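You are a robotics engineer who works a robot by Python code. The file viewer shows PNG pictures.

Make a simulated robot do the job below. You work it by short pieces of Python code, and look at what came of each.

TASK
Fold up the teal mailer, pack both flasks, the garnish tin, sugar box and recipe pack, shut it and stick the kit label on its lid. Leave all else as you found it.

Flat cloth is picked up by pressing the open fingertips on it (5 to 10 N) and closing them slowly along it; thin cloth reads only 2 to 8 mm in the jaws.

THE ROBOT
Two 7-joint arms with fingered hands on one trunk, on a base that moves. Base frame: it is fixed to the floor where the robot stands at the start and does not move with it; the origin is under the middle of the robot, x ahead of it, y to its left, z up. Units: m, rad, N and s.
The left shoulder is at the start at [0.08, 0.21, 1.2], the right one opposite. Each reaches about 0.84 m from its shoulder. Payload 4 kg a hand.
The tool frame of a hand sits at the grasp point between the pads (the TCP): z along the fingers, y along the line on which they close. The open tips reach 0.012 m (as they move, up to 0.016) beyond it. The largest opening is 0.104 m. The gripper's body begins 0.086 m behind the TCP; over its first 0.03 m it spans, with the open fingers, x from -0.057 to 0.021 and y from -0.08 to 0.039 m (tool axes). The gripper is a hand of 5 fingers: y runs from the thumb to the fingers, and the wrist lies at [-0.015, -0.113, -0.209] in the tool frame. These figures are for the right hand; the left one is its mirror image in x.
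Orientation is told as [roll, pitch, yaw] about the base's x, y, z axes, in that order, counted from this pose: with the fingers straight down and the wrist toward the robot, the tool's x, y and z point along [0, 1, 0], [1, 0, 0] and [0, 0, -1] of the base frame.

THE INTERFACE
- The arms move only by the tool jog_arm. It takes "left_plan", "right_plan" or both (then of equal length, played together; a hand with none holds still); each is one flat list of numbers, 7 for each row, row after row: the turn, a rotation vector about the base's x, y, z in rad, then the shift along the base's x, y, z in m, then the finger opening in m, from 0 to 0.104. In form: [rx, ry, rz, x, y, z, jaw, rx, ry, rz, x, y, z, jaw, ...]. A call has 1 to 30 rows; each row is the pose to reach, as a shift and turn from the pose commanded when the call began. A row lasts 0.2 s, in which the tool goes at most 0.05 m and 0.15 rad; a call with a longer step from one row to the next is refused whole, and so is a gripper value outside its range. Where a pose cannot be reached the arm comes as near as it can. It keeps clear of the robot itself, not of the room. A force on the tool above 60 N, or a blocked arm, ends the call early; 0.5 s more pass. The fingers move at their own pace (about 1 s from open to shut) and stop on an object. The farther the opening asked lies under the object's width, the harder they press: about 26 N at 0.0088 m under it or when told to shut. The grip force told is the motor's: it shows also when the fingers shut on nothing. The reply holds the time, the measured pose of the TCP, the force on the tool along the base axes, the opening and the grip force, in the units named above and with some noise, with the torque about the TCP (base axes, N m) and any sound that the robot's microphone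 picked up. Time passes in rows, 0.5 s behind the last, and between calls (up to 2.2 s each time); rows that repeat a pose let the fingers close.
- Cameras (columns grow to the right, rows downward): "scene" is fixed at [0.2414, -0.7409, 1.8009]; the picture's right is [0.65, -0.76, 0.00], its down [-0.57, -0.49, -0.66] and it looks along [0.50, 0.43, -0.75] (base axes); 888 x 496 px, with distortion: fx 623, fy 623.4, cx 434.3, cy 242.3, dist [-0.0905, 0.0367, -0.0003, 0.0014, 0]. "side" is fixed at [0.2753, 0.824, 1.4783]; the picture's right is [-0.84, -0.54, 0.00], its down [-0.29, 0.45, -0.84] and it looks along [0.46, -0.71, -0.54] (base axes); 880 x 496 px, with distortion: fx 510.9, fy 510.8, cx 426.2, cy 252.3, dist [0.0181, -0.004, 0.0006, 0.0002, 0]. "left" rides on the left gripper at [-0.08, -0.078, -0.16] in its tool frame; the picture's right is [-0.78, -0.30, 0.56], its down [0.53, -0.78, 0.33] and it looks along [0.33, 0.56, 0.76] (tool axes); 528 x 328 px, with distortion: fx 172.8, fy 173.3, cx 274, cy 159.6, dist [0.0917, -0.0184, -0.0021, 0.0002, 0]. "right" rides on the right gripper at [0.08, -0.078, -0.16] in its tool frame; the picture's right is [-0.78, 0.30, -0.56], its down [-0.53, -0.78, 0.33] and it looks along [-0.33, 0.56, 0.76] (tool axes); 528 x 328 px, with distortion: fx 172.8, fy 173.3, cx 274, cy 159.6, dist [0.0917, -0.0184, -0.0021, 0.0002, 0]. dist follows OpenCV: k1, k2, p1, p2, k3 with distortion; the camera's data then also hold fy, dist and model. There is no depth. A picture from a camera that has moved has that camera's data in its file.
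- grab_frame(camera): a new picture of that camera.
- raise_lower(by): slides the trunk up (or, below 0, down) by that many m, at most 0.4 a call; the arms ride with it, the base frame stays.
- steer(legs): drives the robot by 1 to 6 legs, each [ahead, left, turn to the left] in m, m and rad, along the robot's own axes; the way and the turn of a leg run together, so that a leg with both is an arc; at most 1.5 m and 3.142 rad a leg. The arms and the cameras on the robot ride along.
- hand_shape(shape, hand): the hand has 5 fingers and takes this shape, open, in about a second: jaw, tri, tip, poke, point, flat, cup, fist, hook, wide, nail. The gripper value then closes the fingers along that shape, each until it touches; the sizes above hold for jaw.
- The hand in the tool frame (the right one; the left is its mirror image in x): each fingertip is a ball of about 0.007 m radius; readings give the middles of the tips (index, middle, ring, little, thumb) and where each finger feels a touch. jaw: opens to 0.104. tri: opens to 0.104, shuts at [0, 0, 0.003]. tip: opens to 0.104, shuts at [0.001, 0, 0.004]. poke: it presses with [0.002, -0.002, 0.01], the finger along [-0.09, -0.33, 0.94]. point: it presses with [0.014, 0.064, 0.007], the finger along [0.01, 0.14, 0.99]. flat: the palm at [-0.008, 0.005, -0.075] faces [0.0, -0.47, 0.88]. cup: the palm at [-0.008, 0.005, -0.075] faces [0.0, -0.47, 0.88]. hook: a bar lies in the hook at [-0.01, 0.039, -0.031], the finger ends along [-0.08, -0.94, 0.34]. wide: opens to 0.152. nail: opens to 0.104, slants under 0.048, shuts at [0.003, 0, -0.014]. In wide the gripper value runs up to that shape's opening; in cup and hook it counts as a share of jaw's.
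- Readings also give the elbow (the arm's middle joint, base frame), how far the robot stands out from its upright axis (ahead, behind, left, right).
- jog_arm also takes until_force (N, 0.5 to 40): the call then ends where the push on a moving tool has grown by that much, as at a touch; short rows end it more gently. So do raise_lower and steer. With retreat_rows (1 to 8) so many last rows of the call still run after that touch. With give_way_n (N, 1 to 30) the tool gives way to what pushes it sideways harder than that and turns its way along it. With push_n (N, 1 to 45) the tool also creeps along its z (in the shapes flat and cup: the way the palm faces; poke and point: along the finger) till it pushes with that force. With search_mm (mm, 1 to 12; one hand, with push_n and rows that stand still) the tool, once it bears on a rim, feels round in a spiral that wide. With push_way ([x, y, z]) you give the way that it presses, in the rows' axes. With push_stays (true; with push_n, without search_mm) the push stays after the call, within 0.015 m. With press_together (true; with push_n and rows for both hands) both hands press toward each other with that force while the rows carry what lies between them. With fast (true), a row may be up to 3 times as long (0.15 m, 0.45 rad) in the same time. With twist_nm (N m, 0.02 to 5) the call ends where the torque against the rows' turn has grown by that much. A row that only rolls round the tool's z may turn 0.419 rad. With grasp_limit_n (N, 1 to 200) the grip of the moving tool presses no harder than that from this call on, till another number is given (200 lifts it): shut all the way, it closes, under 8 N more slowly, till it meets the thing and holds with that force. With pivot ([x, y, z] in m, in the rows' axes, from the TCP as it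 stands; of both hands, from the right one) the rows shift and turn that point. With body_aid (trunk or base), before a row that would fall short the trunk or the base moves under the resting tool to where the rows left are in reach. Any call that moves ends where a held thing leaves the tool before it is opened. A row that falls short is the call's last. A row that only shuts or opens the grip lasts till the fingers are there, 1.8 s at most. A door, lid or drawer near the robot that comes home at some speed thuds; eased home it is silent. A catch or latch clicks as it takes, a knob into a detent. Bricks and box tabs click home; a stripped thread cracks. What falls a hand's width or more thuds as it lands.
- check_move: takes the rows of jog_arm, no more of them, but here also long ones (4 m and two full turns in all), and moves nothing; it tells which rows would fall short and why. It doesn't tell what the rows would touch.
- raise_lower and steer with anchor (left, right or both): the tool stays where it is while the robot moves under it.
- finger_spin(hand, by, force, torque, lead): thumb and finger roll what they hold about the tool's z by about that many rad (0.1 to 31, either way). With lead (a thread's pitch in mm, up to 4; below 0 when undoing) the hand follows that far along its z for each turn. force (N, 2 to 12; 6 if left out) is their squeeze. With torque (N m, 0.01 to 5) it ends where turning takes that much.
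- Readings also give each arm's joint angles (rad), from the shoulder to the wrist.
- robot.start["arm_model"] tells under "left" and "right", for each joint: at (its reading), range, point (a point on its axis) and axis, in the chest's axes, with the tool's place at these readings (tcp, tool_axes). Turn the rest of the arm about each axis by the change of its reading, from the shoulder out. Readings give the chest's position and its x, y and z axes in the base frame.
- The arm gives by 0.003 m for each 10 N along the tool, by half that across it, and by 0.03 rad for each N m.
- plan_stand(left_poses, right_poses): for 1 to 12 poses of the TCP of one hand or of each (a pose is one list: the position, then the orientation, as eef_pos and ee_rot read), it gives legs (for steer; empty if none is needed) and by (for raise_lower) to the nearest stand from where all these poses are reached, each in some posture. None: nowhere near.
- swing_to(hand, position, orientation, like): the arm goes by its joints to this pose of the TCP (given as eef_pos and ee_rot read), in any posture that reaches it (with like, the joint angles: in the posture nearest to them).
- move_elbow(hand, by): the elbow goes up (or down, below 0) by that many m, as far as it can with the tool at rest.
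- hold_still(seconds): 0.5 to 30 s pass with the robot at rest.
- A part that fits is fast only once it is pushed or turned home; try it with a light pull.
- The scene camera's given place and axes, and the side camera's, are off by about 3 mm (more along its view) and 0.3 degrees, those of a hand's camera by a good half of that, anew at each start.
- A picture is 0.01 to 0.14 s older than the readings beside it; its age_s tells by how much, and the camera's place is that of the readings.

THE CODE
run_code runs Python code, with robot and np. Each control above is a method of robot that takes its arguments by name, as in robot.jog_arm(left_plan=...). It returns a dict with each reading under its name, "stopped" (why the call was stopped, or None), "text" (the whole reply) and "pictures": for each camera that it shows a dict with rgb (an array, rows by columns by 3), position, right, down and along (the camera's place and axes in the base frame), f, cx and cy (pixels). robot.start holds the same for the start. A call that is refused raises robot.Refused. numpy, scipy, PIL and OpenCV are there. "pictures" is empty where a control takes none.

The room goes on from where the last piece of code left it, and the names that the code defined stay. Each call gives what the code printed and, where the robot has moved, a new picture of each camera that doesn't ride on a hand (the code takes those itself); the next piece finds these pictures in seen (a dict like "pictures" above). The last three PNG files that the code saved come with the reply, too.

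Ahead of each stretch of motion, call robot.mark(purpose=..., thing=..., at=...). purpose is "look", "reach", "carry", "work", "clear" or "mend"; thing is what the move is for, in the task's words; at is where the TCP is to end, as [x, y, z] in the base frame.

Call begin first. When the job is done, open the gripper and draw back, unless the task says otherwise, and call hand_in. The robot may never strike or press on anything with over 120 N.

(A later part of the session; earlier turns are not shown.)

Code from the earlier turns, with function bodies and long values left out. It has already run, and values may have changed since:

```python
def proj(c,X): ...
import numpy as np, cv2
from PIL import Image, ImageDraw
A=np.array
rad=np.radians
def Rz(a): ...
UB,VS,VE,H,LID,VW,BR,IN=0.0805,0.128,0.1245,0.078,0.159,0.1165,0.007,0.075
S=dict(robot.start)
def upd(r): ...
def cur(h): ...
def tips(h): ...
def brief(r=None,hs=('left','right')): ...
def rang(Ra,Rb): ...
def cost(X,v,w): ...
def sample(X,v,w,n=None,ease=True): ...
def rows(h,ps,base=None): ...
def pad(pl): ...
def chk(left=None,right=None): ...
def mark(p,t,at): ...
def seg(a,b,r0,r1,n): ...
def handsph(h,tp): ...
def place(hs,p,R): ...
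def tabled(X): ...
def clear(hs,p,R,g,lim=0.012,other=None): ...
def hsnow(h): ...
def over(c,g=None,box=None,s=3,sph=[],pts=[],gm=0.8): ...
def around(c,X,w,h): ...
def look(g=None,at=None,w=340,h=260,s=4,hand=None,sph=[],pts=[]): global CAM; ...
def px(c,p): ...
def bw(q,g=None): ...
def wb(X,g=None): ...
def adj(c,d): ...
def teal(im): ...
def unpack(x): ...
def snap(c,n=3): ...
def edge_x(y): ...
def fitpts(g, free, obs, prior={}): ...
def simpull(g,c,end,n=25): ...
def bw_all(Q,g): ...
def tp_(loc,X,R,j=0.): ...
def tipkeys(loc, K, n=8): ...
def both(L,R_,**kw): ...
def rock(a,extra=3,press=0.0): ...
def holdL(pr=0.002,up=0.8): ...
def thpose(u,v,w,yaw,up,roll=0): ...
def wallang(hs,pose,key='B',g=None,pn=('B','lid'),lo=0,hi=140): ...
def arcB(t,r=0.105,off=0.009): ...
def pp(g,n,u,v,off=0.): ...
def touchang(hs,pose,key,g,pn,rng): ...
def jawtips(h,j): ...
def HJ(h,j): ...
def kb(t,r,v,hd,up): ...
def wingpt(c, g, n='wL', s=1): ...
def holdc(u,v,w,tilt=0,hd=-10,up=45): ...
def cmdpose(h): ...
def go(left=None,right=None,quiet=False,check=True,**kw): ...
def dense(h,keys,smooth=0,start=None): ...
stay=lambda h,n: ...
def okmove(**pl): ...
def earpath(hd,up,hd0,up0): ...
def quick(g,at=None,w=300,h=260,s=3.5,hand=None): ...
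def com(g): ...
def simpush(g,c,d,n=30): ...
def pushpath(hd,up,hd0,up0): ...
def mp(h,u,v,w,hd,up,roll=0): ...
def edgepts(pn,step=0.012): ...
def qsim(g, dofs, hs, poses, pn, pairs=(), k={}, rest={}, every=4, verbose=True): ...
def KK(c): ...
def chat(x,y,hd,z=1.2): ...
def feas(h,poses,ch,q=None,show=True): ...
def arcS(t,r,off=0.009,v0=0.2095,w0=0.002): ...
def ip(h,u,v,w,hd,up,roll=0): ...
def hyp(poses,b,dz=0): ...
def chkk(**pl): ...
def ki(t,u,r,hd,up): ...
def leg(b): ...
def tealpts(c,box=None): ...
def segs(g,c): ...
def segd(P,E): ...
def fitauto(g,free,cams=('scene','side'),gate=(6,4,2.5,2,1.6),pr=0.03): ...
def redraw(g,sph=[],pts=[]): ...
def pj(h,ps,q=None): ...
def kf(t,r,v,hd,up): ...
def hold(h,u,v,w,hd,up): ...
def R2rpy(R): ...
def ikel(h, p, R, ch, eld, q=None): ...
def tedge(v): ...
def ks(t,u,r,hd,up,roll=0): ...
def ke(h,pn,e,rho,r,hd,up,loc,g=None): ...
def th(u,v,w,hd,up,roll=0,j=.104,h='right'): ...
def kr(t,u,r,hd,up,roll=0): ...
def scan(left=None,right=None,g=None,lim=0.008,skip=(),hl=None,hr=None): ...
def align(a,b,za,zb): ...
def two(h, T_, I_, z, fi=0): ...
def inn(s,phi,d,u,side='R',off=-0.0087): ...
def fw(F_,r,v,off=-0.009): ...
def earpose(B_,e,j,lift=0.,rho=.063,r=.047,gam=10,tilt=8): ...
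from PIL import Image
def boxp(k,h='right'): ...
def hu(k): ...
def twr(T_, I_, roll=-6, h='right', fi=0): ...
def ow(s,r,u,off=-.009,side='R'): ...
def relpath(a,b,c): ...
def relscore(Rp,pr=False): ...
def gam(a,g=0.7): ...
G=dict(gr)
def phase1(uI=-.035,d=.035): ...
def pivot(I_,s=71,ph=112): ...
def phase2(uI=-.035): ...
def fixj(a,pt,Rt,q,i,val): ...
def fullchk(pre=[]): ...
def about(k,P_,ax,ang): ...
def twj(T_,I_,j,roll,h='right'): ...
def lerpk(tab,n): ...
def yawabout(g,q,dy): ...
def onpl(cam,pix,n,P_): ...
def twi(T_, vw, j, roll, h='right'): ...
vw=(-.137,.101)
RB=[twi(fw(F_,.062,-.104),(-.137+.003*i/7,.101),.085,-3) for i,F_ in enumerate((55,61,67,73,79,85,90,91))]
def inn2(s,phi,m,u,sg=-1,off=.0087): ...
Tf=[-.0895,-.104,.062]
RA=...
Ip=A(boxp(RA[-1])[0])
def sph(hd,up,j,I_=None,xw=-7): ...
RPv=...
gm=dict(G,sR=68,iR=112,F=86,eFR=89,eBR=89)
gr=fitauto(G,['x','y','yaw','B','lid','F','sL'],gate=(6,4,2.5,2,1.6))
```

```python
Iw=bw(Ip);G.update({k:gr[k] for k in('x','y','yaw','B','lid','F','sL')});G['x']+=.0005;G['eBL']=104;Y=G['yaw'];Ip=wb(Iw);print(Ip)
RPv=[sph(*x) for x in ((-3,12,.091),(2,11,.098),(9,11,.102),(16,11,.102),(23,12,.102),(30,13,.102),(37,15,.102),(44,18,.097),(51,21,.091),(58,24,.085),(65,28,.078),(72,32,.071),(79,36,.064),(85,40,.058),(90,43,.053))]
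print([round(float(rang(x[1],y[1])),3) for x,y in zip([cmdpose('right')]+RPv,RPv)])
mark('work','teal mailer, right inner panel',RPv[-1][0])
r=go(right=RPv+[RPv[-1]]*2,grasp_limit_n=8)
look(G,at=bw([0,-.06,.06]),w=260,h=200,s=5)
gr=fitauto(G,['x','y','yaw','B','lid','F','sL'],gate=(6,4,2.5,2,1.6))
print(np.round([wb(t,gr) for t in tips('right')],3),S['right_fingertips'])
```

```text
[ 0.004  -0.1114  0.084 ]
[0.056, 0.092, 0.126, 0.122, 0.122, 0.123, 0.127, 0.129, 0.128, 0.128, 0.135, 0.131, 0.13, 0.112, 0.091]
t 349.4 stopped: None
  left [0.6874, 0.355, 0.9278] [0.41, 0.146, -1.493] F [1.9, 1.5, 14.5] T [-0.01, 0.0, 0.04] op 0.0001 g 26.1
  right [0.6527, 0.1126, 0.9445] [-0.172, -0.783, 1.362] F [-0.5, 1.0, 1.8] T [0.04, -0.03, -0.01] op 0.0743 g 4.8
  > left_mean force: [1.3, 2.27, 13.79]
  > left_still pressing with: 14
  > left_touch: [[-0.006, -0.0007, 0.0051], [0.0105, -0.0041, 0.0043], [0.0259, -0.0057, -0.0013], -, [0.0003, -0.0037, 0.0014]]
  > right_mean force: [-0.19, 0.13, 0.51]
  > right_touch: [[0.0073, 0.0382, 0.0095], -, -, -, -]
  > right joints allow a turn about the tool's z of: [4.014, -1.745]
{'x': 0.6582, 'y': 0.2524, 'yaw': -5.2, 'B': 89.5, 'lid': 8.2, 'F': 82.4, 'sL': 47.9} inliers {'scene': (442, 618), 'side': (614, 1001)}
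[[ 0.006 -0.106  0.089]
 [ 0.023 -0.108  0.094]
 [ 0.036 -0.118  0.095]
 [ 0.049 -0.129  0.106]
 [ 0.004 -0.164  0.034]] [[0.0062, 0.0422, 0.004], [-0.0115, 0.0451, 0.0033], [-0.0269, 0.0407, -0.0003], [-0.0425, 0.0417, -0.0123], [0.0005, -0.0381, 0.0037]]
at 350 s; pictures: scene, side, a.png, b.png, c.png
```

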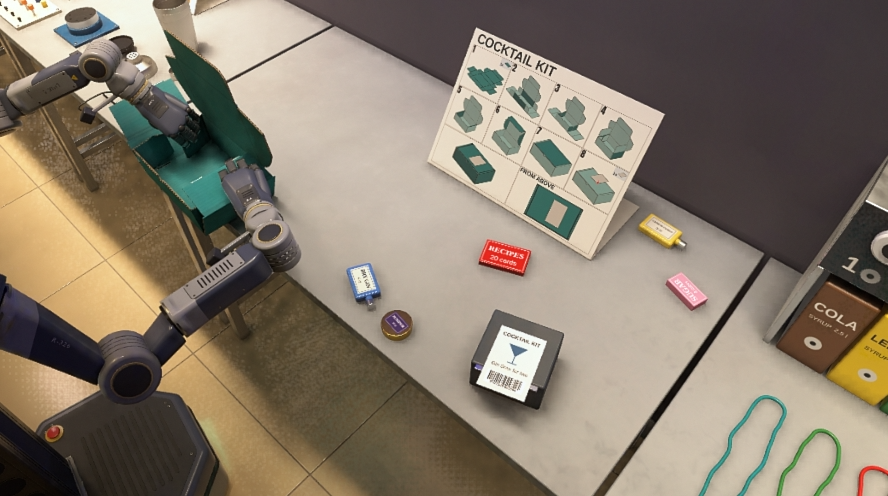

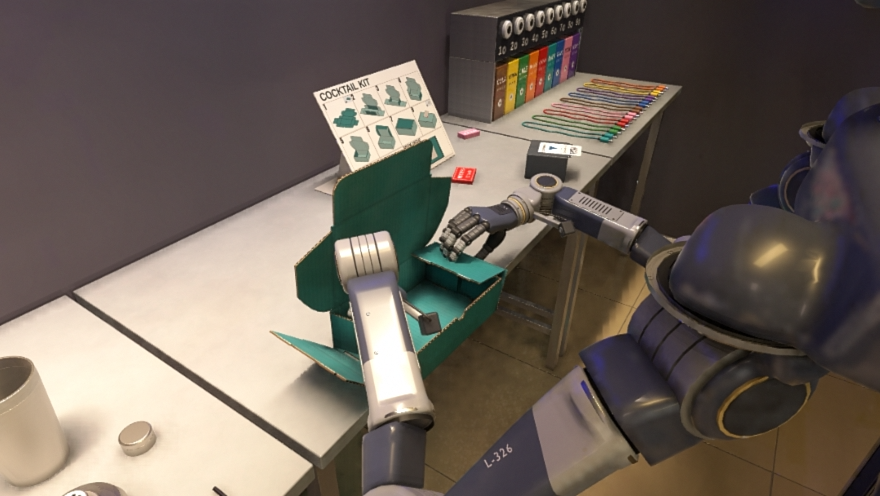

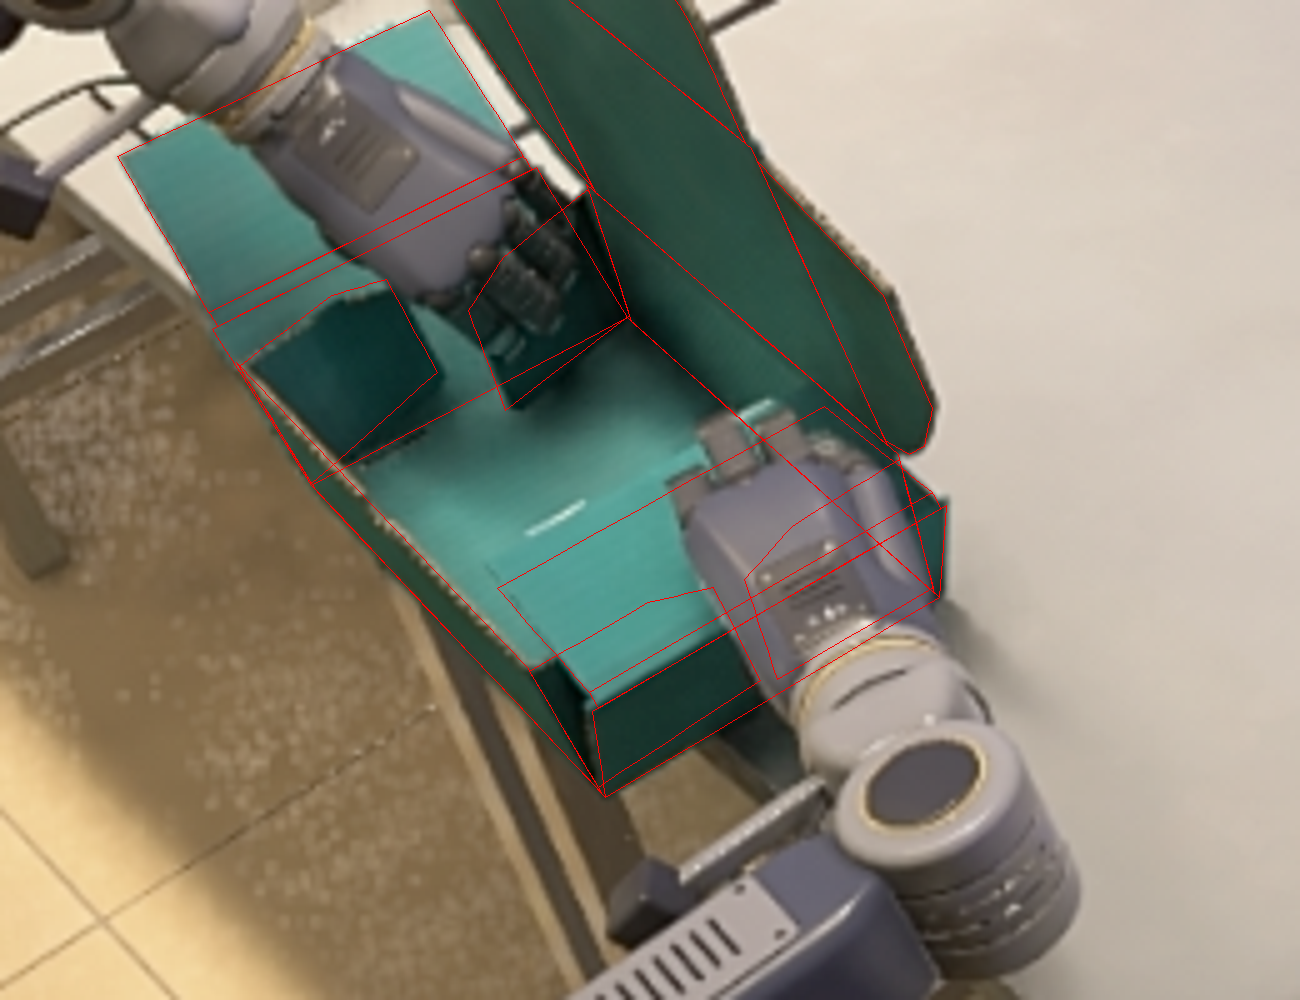

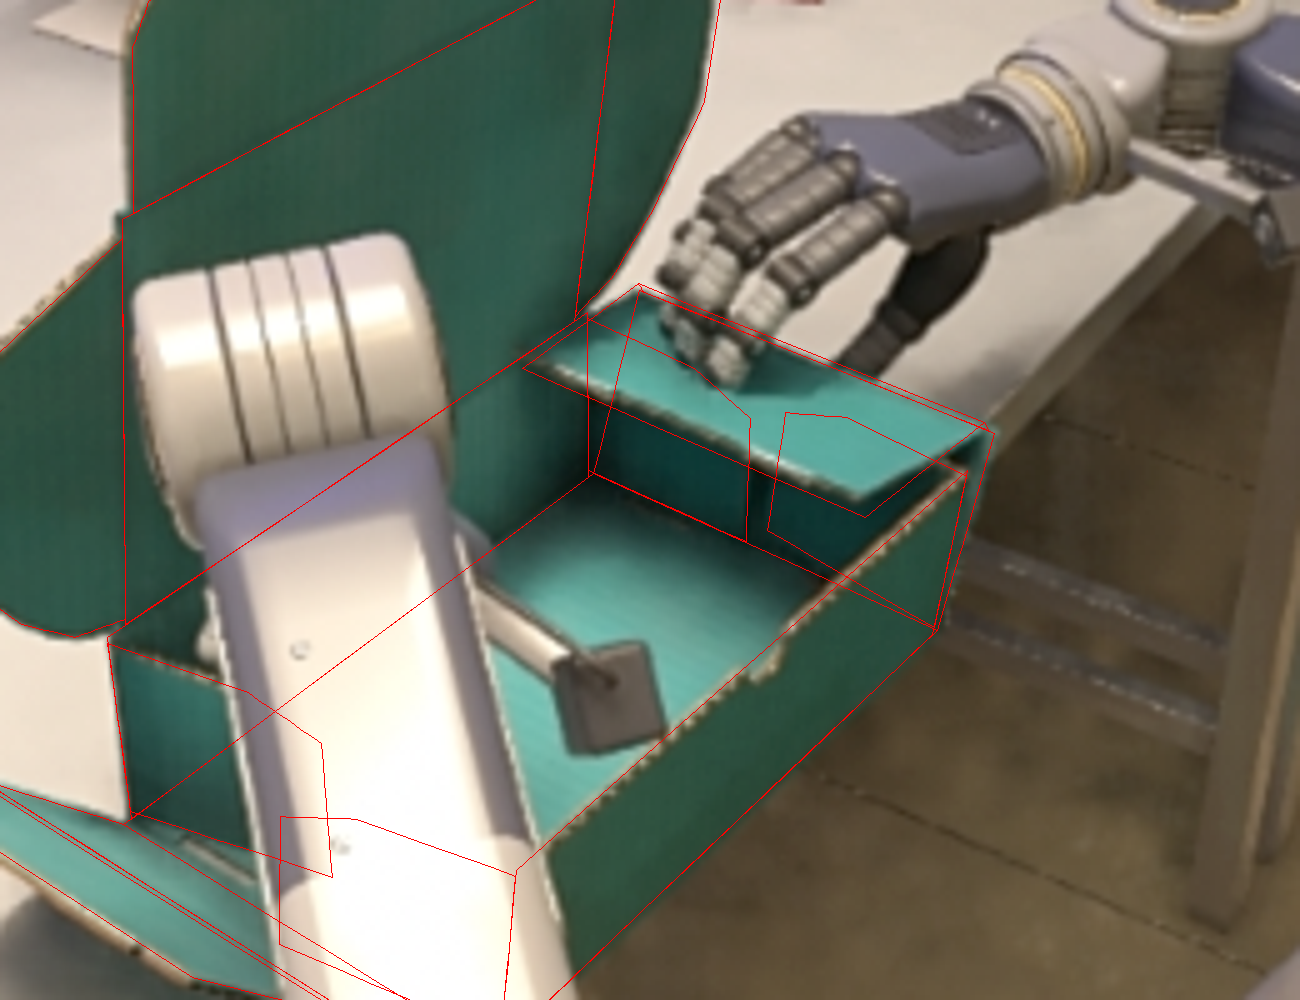

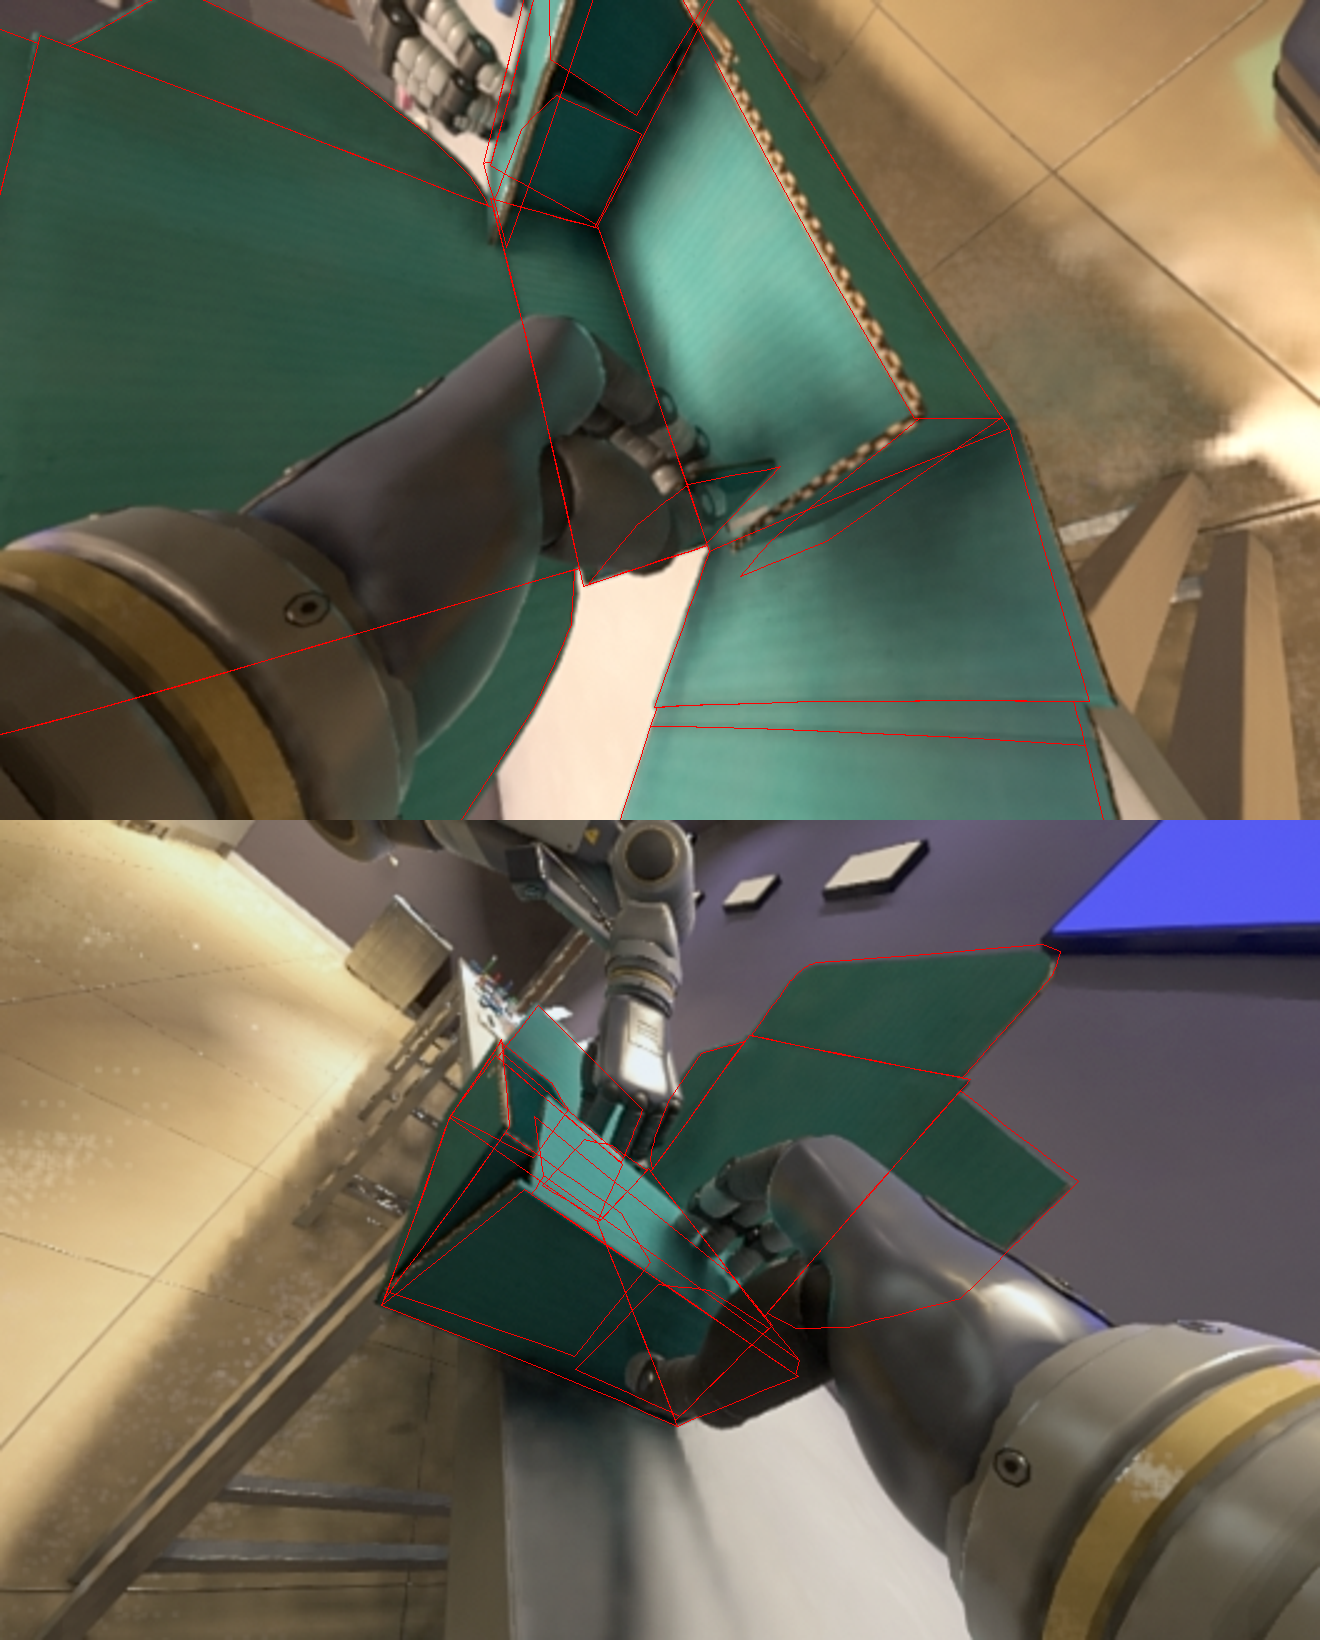

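```python
G.update({k:gr[k] for k in('x','y','yaw','B','lid','F','sL')});G['x']+=.0005;Y=G['yaw']
r=upd(robot.hold_still(seconds=.5));brief(r)
print(np.round([wb(t) for t in tips('right')],3),S['right_fingertips'])
```

```text
t 350.7 stopped: None
  left [0.6874, 0.355, 0.9278] [0.412, 0.144, -1.492] F [1.5, 1.1, 13.1] T [-0.05, -0.05, 0.08] op 0.0001 g 26.0
  right [0.6533, 0.1118, 0.9473] [-0.174, -0.787, 1.362] F [0.4, 1.6, 6.3] T [0.17, -0.05, -0.03] op 0.055 g 0.0
  > left_mean force: [1.45, 2.17, 13.91]
  > left_still pressing with: 14
  > left_touch: [[-0.0067, 0.0006, 0.0047], [0.01, -0.0031, 0.0039], [0.0262, -0.0059, -0.0015], -, [-0.0002, -0.0042, 0.0016]]
  > right_mean force: [0.74, 0.81, 4.6]
  > right_touch: [[0.007, 0.0356, 0.0092], [-0.0074, 0.0365, 0.0116], -, -, -]
[[ 0.005 -0.11   0.089]
 [ 0.022 -0.114  0.09 ]
 [ 0.036 -0.123  0.093]
 [ 0.049 -0.134  0.104]
 [ 0.006 -0.16   0.041]] [[0.0064, 0.0374, 0.0038], [-0.0111, 0.0367, 0.0044], [-0.0268, 0.0335, 0.0004], [-0.0435, 0.035, -0.012], [-0.0002, -0.0313, 0.0034]]
at 351 s; pictures: scene, side
```

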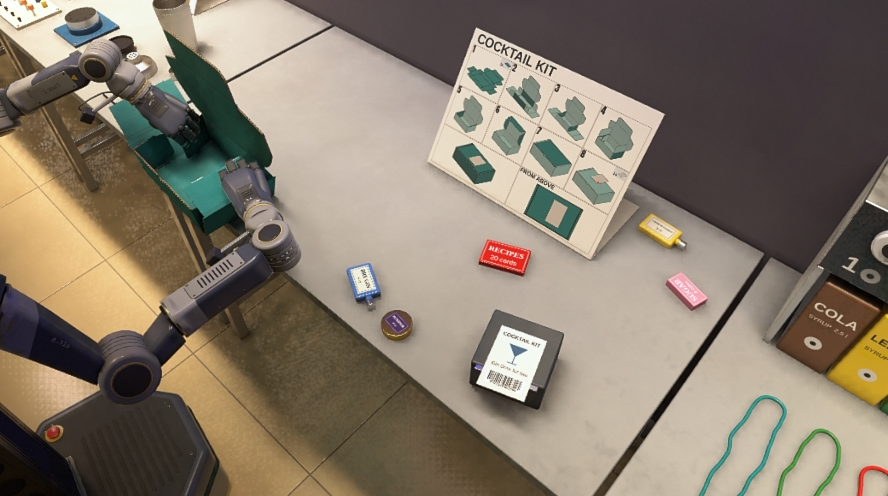

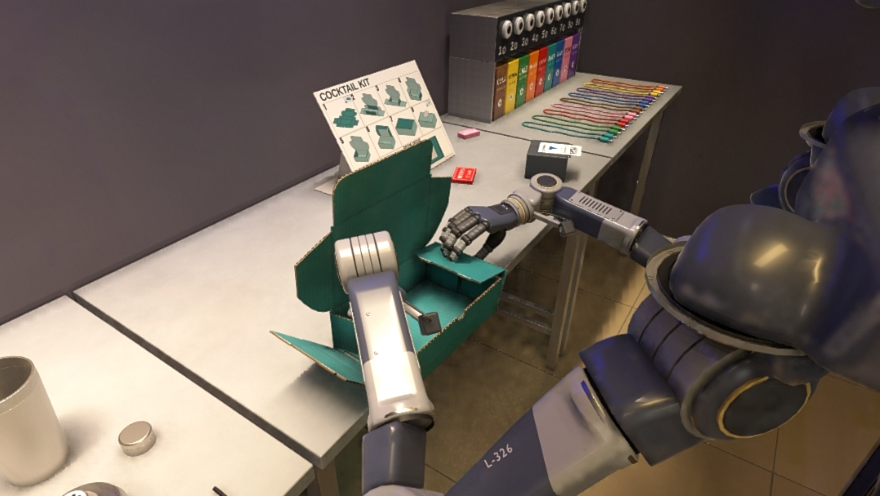

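```python
uI=.004
def kI(I2,T2,j,xw,u=None,h='right',sg=1):
    u=uI if u is None else u
    return twj([u+.004,sg*T2[0],T2[1]],[u,sg*I2[0],I2[1]],j,xw,h)
def kT(I2,T2,j,xw,u=None,h='right',sg=1):
    # as kI, but the thumb tip is the fixed point
    u=uI if u is None else u;k=kI(I2,T2,j,xw,u,h,sg);t=wb(k[0]+k[1]@jawtips(h,j)[4]);return (k[0]+Rz(Y)@A([0,sg*T2[0]-t[1],T2[1]-t[2]]),k[1],j)
RA=[kI(*x) for x in (((-.107,.0865),(-.156,.04),.053,-6),((-.101,.087),(-.150,.04),.053,-6),((-.095,.087),(-.144,.041),.053,-5),((-.089,.086),(-.139,.041),.053,-5),((-.084,.083),(-.135,.041),.053,-5),((-.079,.077),(-.133,.041),.053,-4),((-.075,.070),(-.133,.04),.053,-4),((-.073,.063),(-.133,.039),.053,-3))]
RB=[]
for j in np.arange(.049,.006,-.004):
    D=np.linalg.norm(jawtips('right',j)[0]-jawtips('right',j)[4]);T2=A([-.1335,.039])
    phs=np.arange(115,186,.25);m=np.interp(phs,[115,150,180],[.055,.052,.049]);P2=A([inn2(90,p_,m_,0)[1:] for p_,m_ in zip(phs,m)]);i=np.argmin(abs(np.linalg.norm(P2-T2,axis=1)-D))
    RB.append(kT(P2[i],T2,float(j),-2));print(round(j,3),phs[i],boxp(RB[-1])[0],hu(RB[-1]),clear(HJ('right',j),RB[-1][0],RB[-1][1],dict(G,sR=90,iR=phs[i],F=85),.002))
print([boxp(k)[4] for k in RA])
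print(okmove(right=RA+RB),[round(float(rang(x[1],y[1])),3) for x,y in zip([cmdpose('right')]+RA+RB,RA+RB)])
```

```text
0.049 116.75 [0.004, -0.074, 0.064] {'hd': 88, 'up': 24, 'xw': -2, 'j': 0.049} eBR-thT:0 sR-thT:-3 iR-midT:-3
0.045 123.25 [0.004, -0.077, 0.059] {'hd': 88, 'up': 21, 'xw': -2, 'j': 0.045} eBR-thT:0 sR-thT:-3 iR-midT:-2
0.041 129.75 [0.004, -0.08, 0.055] {'hd': 88, 'up': 18, 'xw': -2, 'j': 0.041} eBR-thT:0 sR-thT:-3 iR-midT:-2
0.037 135.75 [0.004, -0.083, 0.051] {'hd': 88, 'up': 15, 'xw': -2, 'j': 0.037} eBR-thT:0 sR-thT:-3 iR-midT:-2
0.033 141.75 [0.004, -0.086, 0.047] {'hd': 88, 'up': 12, 'xw': -2, 'j': 0.033} eBR-thT:0 sR-thT:-3 iR-midT:-1
0.029 147.5 [0.004, -0.09, 0.045] {'hd': 87, 'up': 9, 'xw': -2, 'j': 0.029} eBR-thT:0 sR-thT:-3 iR-midT:-1
0.025 153.25 [0.004, -0.093, 0.042] {'hd': 87, 'up': 6, 'xw': -2, 'j': 0.025} eBR-thT:0 sR-thT:-3 iR-midT:-1
0.021 159.0 [0.004, -0.097, 0.04] {'hd': 87, 'up': 3, 'xw': -2, 'j': 0.021} eBR-thT:0 sR-thT:-3 iR-midT:-1
0.017 164.5 [0.004, -0.101, 0.038] {'hd': 86, 'up': 1, 'xw': -2, 'j': 0.017} eBR-thT:0 sR-thT:-3 iR-midT:-1
0.013 170.0 [0.004, -0.105, 0.037] {'hd': 86, 'up': -1, 'xw': -2, 'j': 0.013} eBR-thT:-0 sR-thT:-4 iR-midT:-1
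0.009 175.25 [0.004, -0.109, 0.036] {'hd': 85, 'up': -3, 'xw': -2, 'j': 0.009} eBR-thT:0 sR-thT:-3 iR-midT:-2
[[0.008, -0.156, 0.04], [0.008, -0.15, 0.04], [0.008, -0.145, 0.04], [0.008, -0.14, 0.04], [0.008, -0.137, 0.04], [0.008, -0.136, 0.039], [0.008, -0.136, 0.039], [0.008, -0.136, 0.038]]
(True, 'every row is in reach') [0.104, 0.01, 0.037, 0.021, 0.044, 0.109, 0.113, 0.1, 0.03, 0.058, 0.058, 0.053, 0.052, 0.05, 0.047, 0.046, 0.043, 0.041, 0.037]
at 351 s; pictures: scene, side
```

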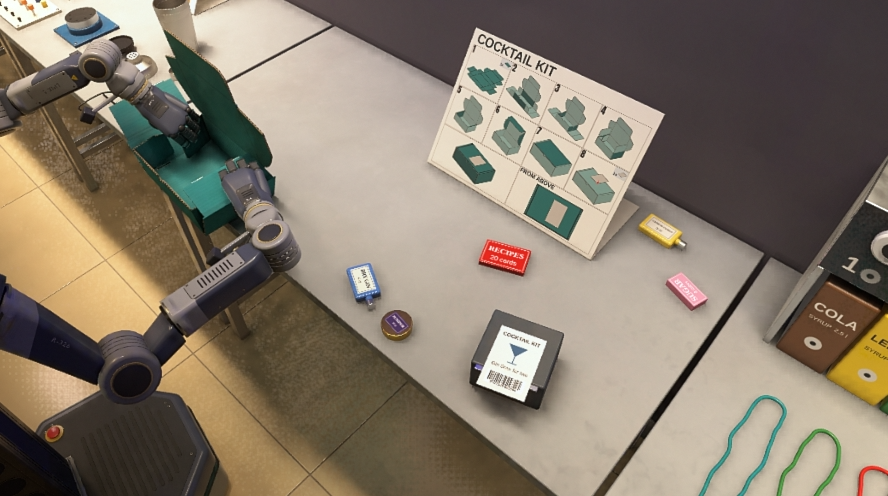

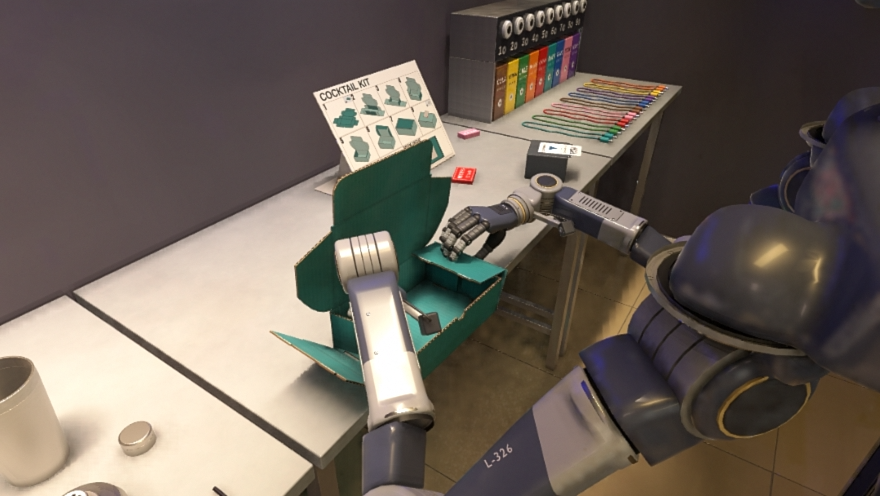

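```python
mark('work','teal mailer, right inner panel',RB[-1][0])
r=go(right=RA+[RA[-1]])
G.update(sR=88,iR=118)
look(G,at=bw([0,-.06,.06]),w=260,h=200,s=5)
gr=fitauto(G,['x','y','yaw','B','lid','F','sL'],gate=(6,4,2.5,2,1.6))
print(np.round([wb(t,gr) for t in tips('right')],3),S['right_fingertips'])
```

```text
t 353.0 stopped: None
  left [0.6875, 0.3549, 0.9281] [0.414, 0.144, -1.49] F [3.2, 2.9, 13.6] T [-0.03, -0.01, 0.05] op 0.0001 g 26.1
  right [0.6564, 0.1445, 0.942] [-0.07, -0.415, 1.451] F [0.7, -4.8, 15.7] T [0.36, -0.18, -0.02] op 0.0554 g 4.6
  > left_still pressing with: 14
  > left_touch: [[-0.0067, -0.0004, 0.0049], [0.0096, -0.004, 0.0044], [0.0261, -0.006, -0.0011], -, [-0.0002, -0.0053, 0.0016]]
  > right_touch: [[0.008, 0.0327, 0.0088], [-0.0079, 0.0353, 0.0111], [-0.0307, 0.0277, 0.0073], -, [0.0001, -0.0308, 0.0048]]
  > right joints allow a turn about the tool's z of: [4.189, -1.571]
{'x': 0.6582, 'y': 0.2519, 'yaw': -5.3, 'B': 89.8, 'lid': 7.3, 'F': 89.1, 'sL': 47.7} inliers {'scene': (401, 652), 'side': (488, 850)}
[[ 0.003 -0.074  0.07 ]
 [ 0.021 -0.074  0.073]
 [ 0.036 -0.082  0.074]
 [ 0.051 -0.087  0.086]
 [ 0.008 -0.14   0.043]] [[0.0059, 0.0344, 0.0044], [-0.0121, 0.0354, 0.0031], [-0.0271, 0.0289, -0.0002], [-0.0433, 0.0298, -0.0119], [-0.0004, -0.037, 0.0026]]
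at 353 s; pictures: scene, side, a.png, b.png, c.png
```

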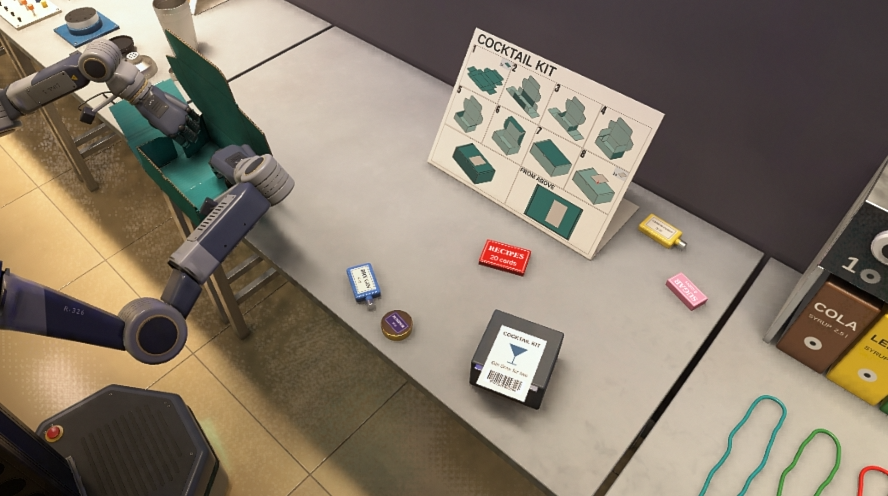

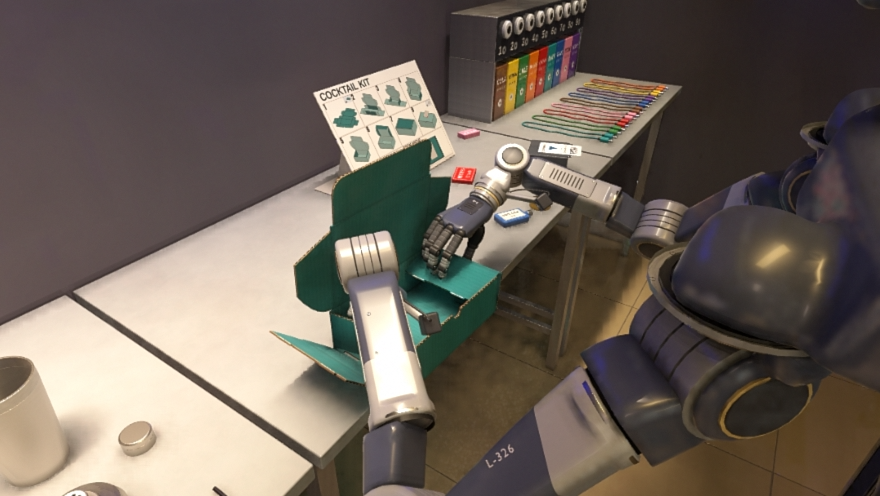

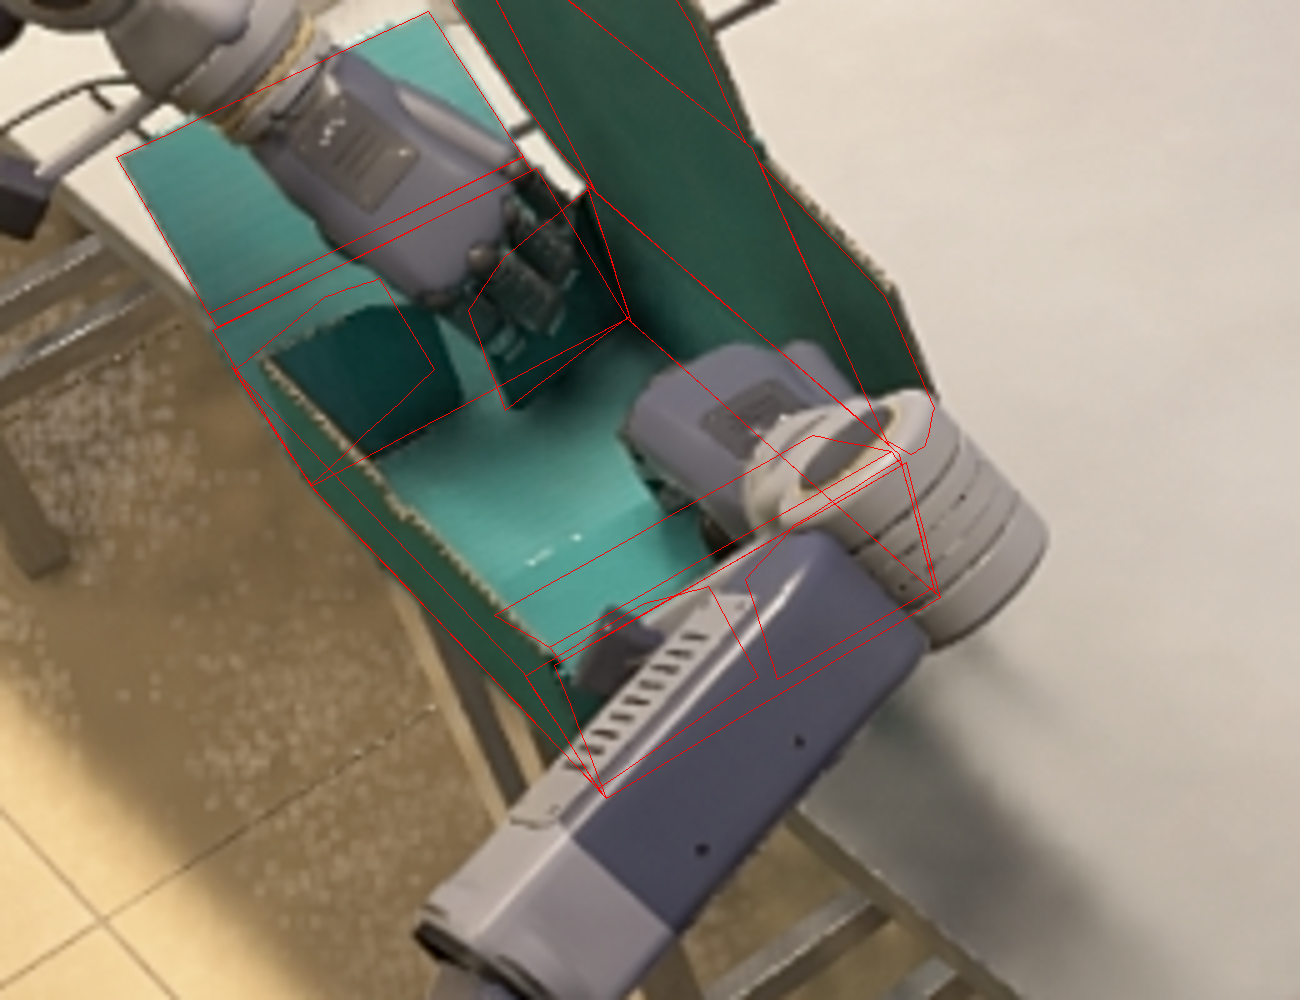

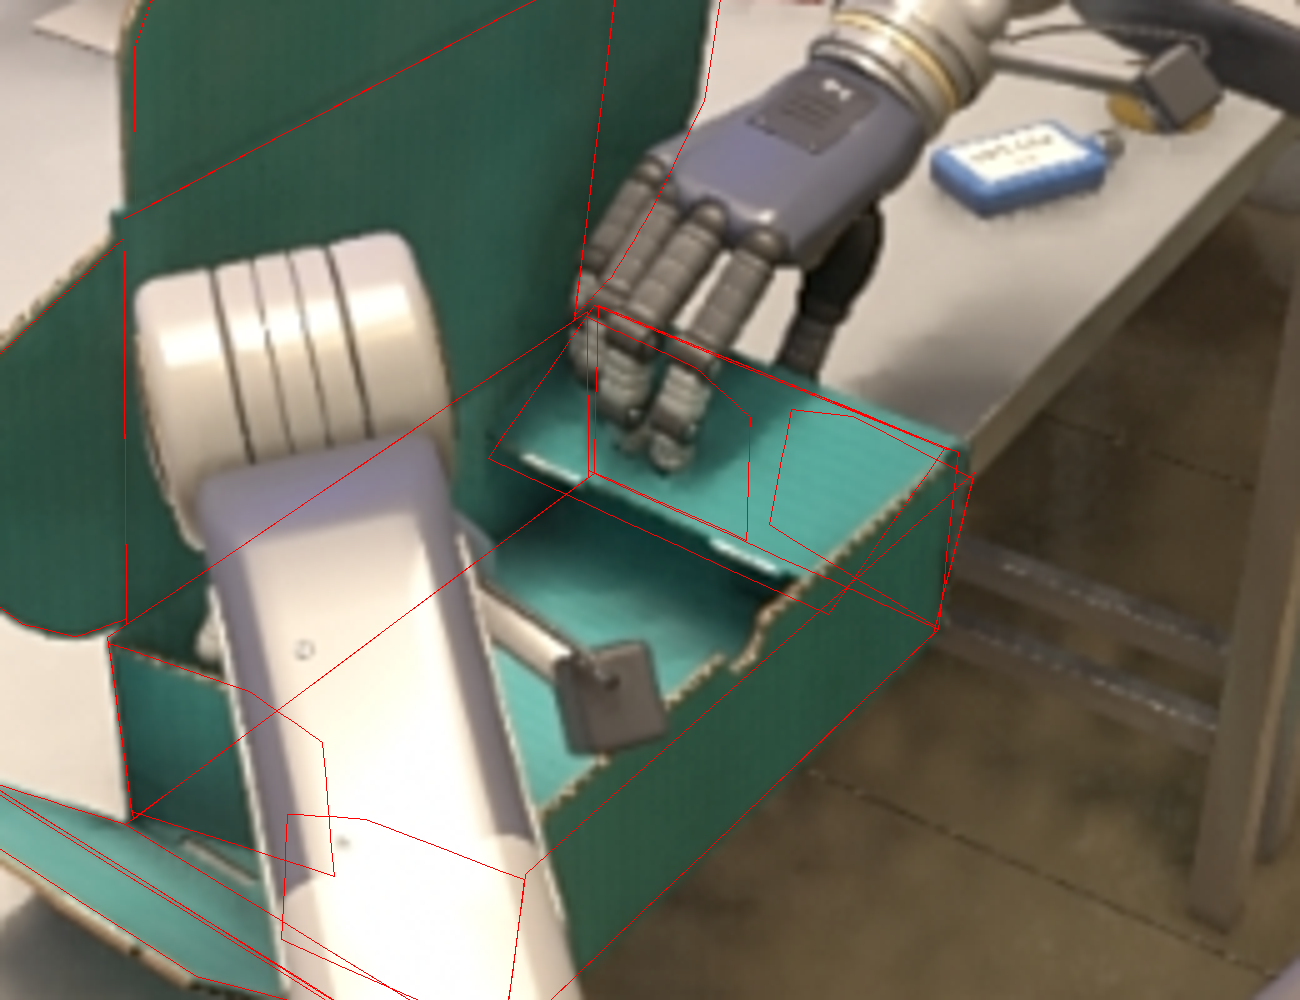

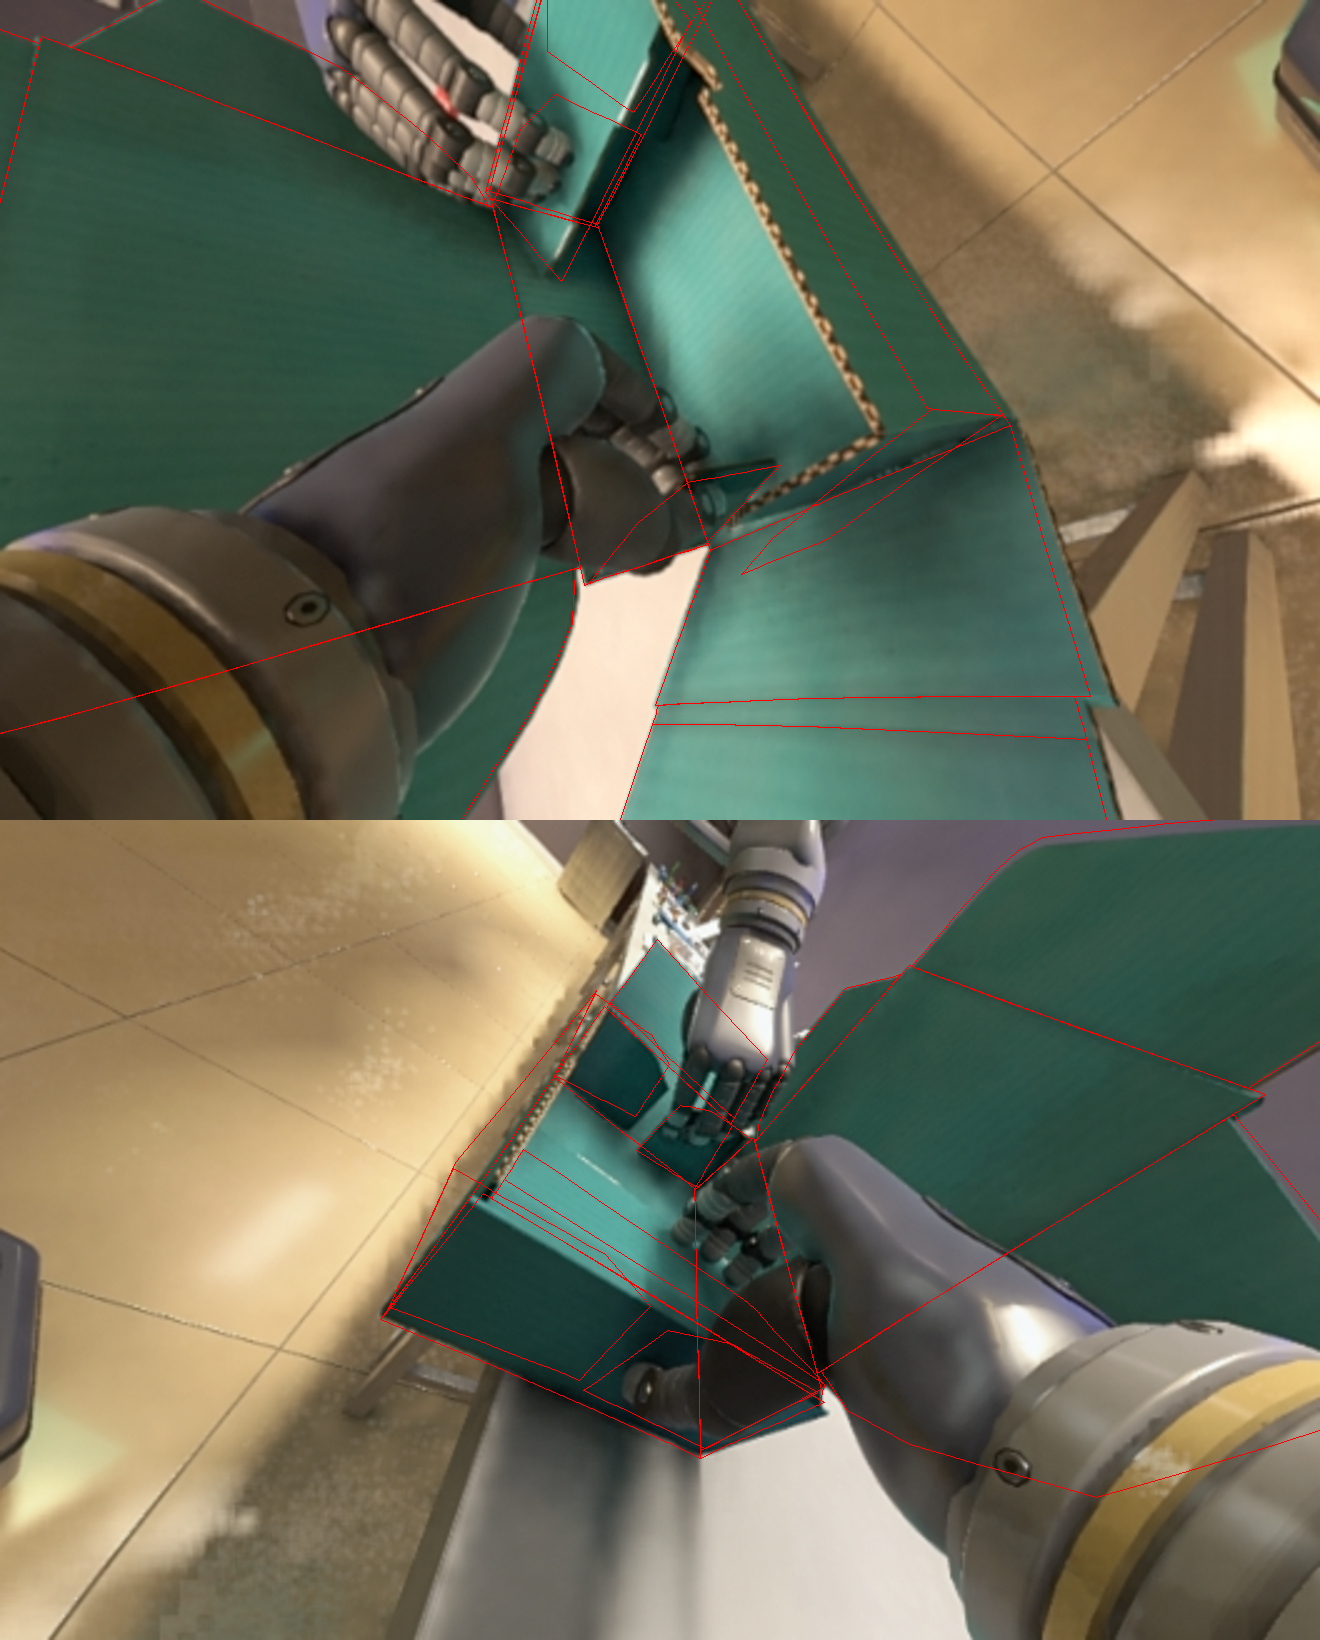

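```python
G.update({k:gr[k] for k in('x','y','yaw','B','lid','F','sL')});G['x']+=.0005;Y=G['yaw']
def avgf(c,n=5):
    fr=[robot.grab_frame(camera=c)['pictures'][c] for _ in range(n)];return np.mean([f_['rgb'].astype(float) for f_ in fr],0).astype(np.uint8)
def zoom(specs,name='a.png',g=.5,marks=None,size=720):
    tl=[]
    for c,Xc,hw in specs:
        pv=np.ravel(proj(CAM[c],Xc));x0,y0=int(pv[0]-hw),int(pv[1]-hw);sc_=size/(2*hw)
        im=Image.fromarray(gam(avgf(c),g)).crop((x0,y0,x0+2*hw,y0+2*hw)).resize((size,size),Image.BICUBIC);dr=ImageDraw.Draw(im)
        for lab,X_ in (marks or []):
            q_=(np.ravel(proj(CAM[c],X_))+.5-[x0,y0])*sc_;dr.ellipse([q_[0]-2,q_[1]-2,q_[0]+2,q_[1]+2],fill=(255,0,0));dr.text((q_[0]+4,q_[1]-4),lab,fill=(255,255,0))
        tl.append(np.asarray(im));print(c,'origin',x0,y0,'scale',sc_)
    if len(tl)%2:tl.append(tl[0]*0)
    Image.fromarray(np.vstack([np.hstack(tl[i:i+2]) for i in range(0,len(tl),2)])).save(name)
mk=[(str(e),pp(dict(G,F=90,eFR=e),'eFR',-.084,-.2015)) for e in (90,100,110,120,130)]+[('b%d'%e,pp(dict(G,eBR=e),'eBR',.084,-.2015)) for e in (90,110)]
zoom([('left',bw([0,-.11,.03]),45),('side',bw([0,-.11,.03]),36)],marks=mk)
```

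```text
left origin 200 5 scale 8.0
side origin 418 248 scale 10.0
at 353 s; pictures: a.png
```

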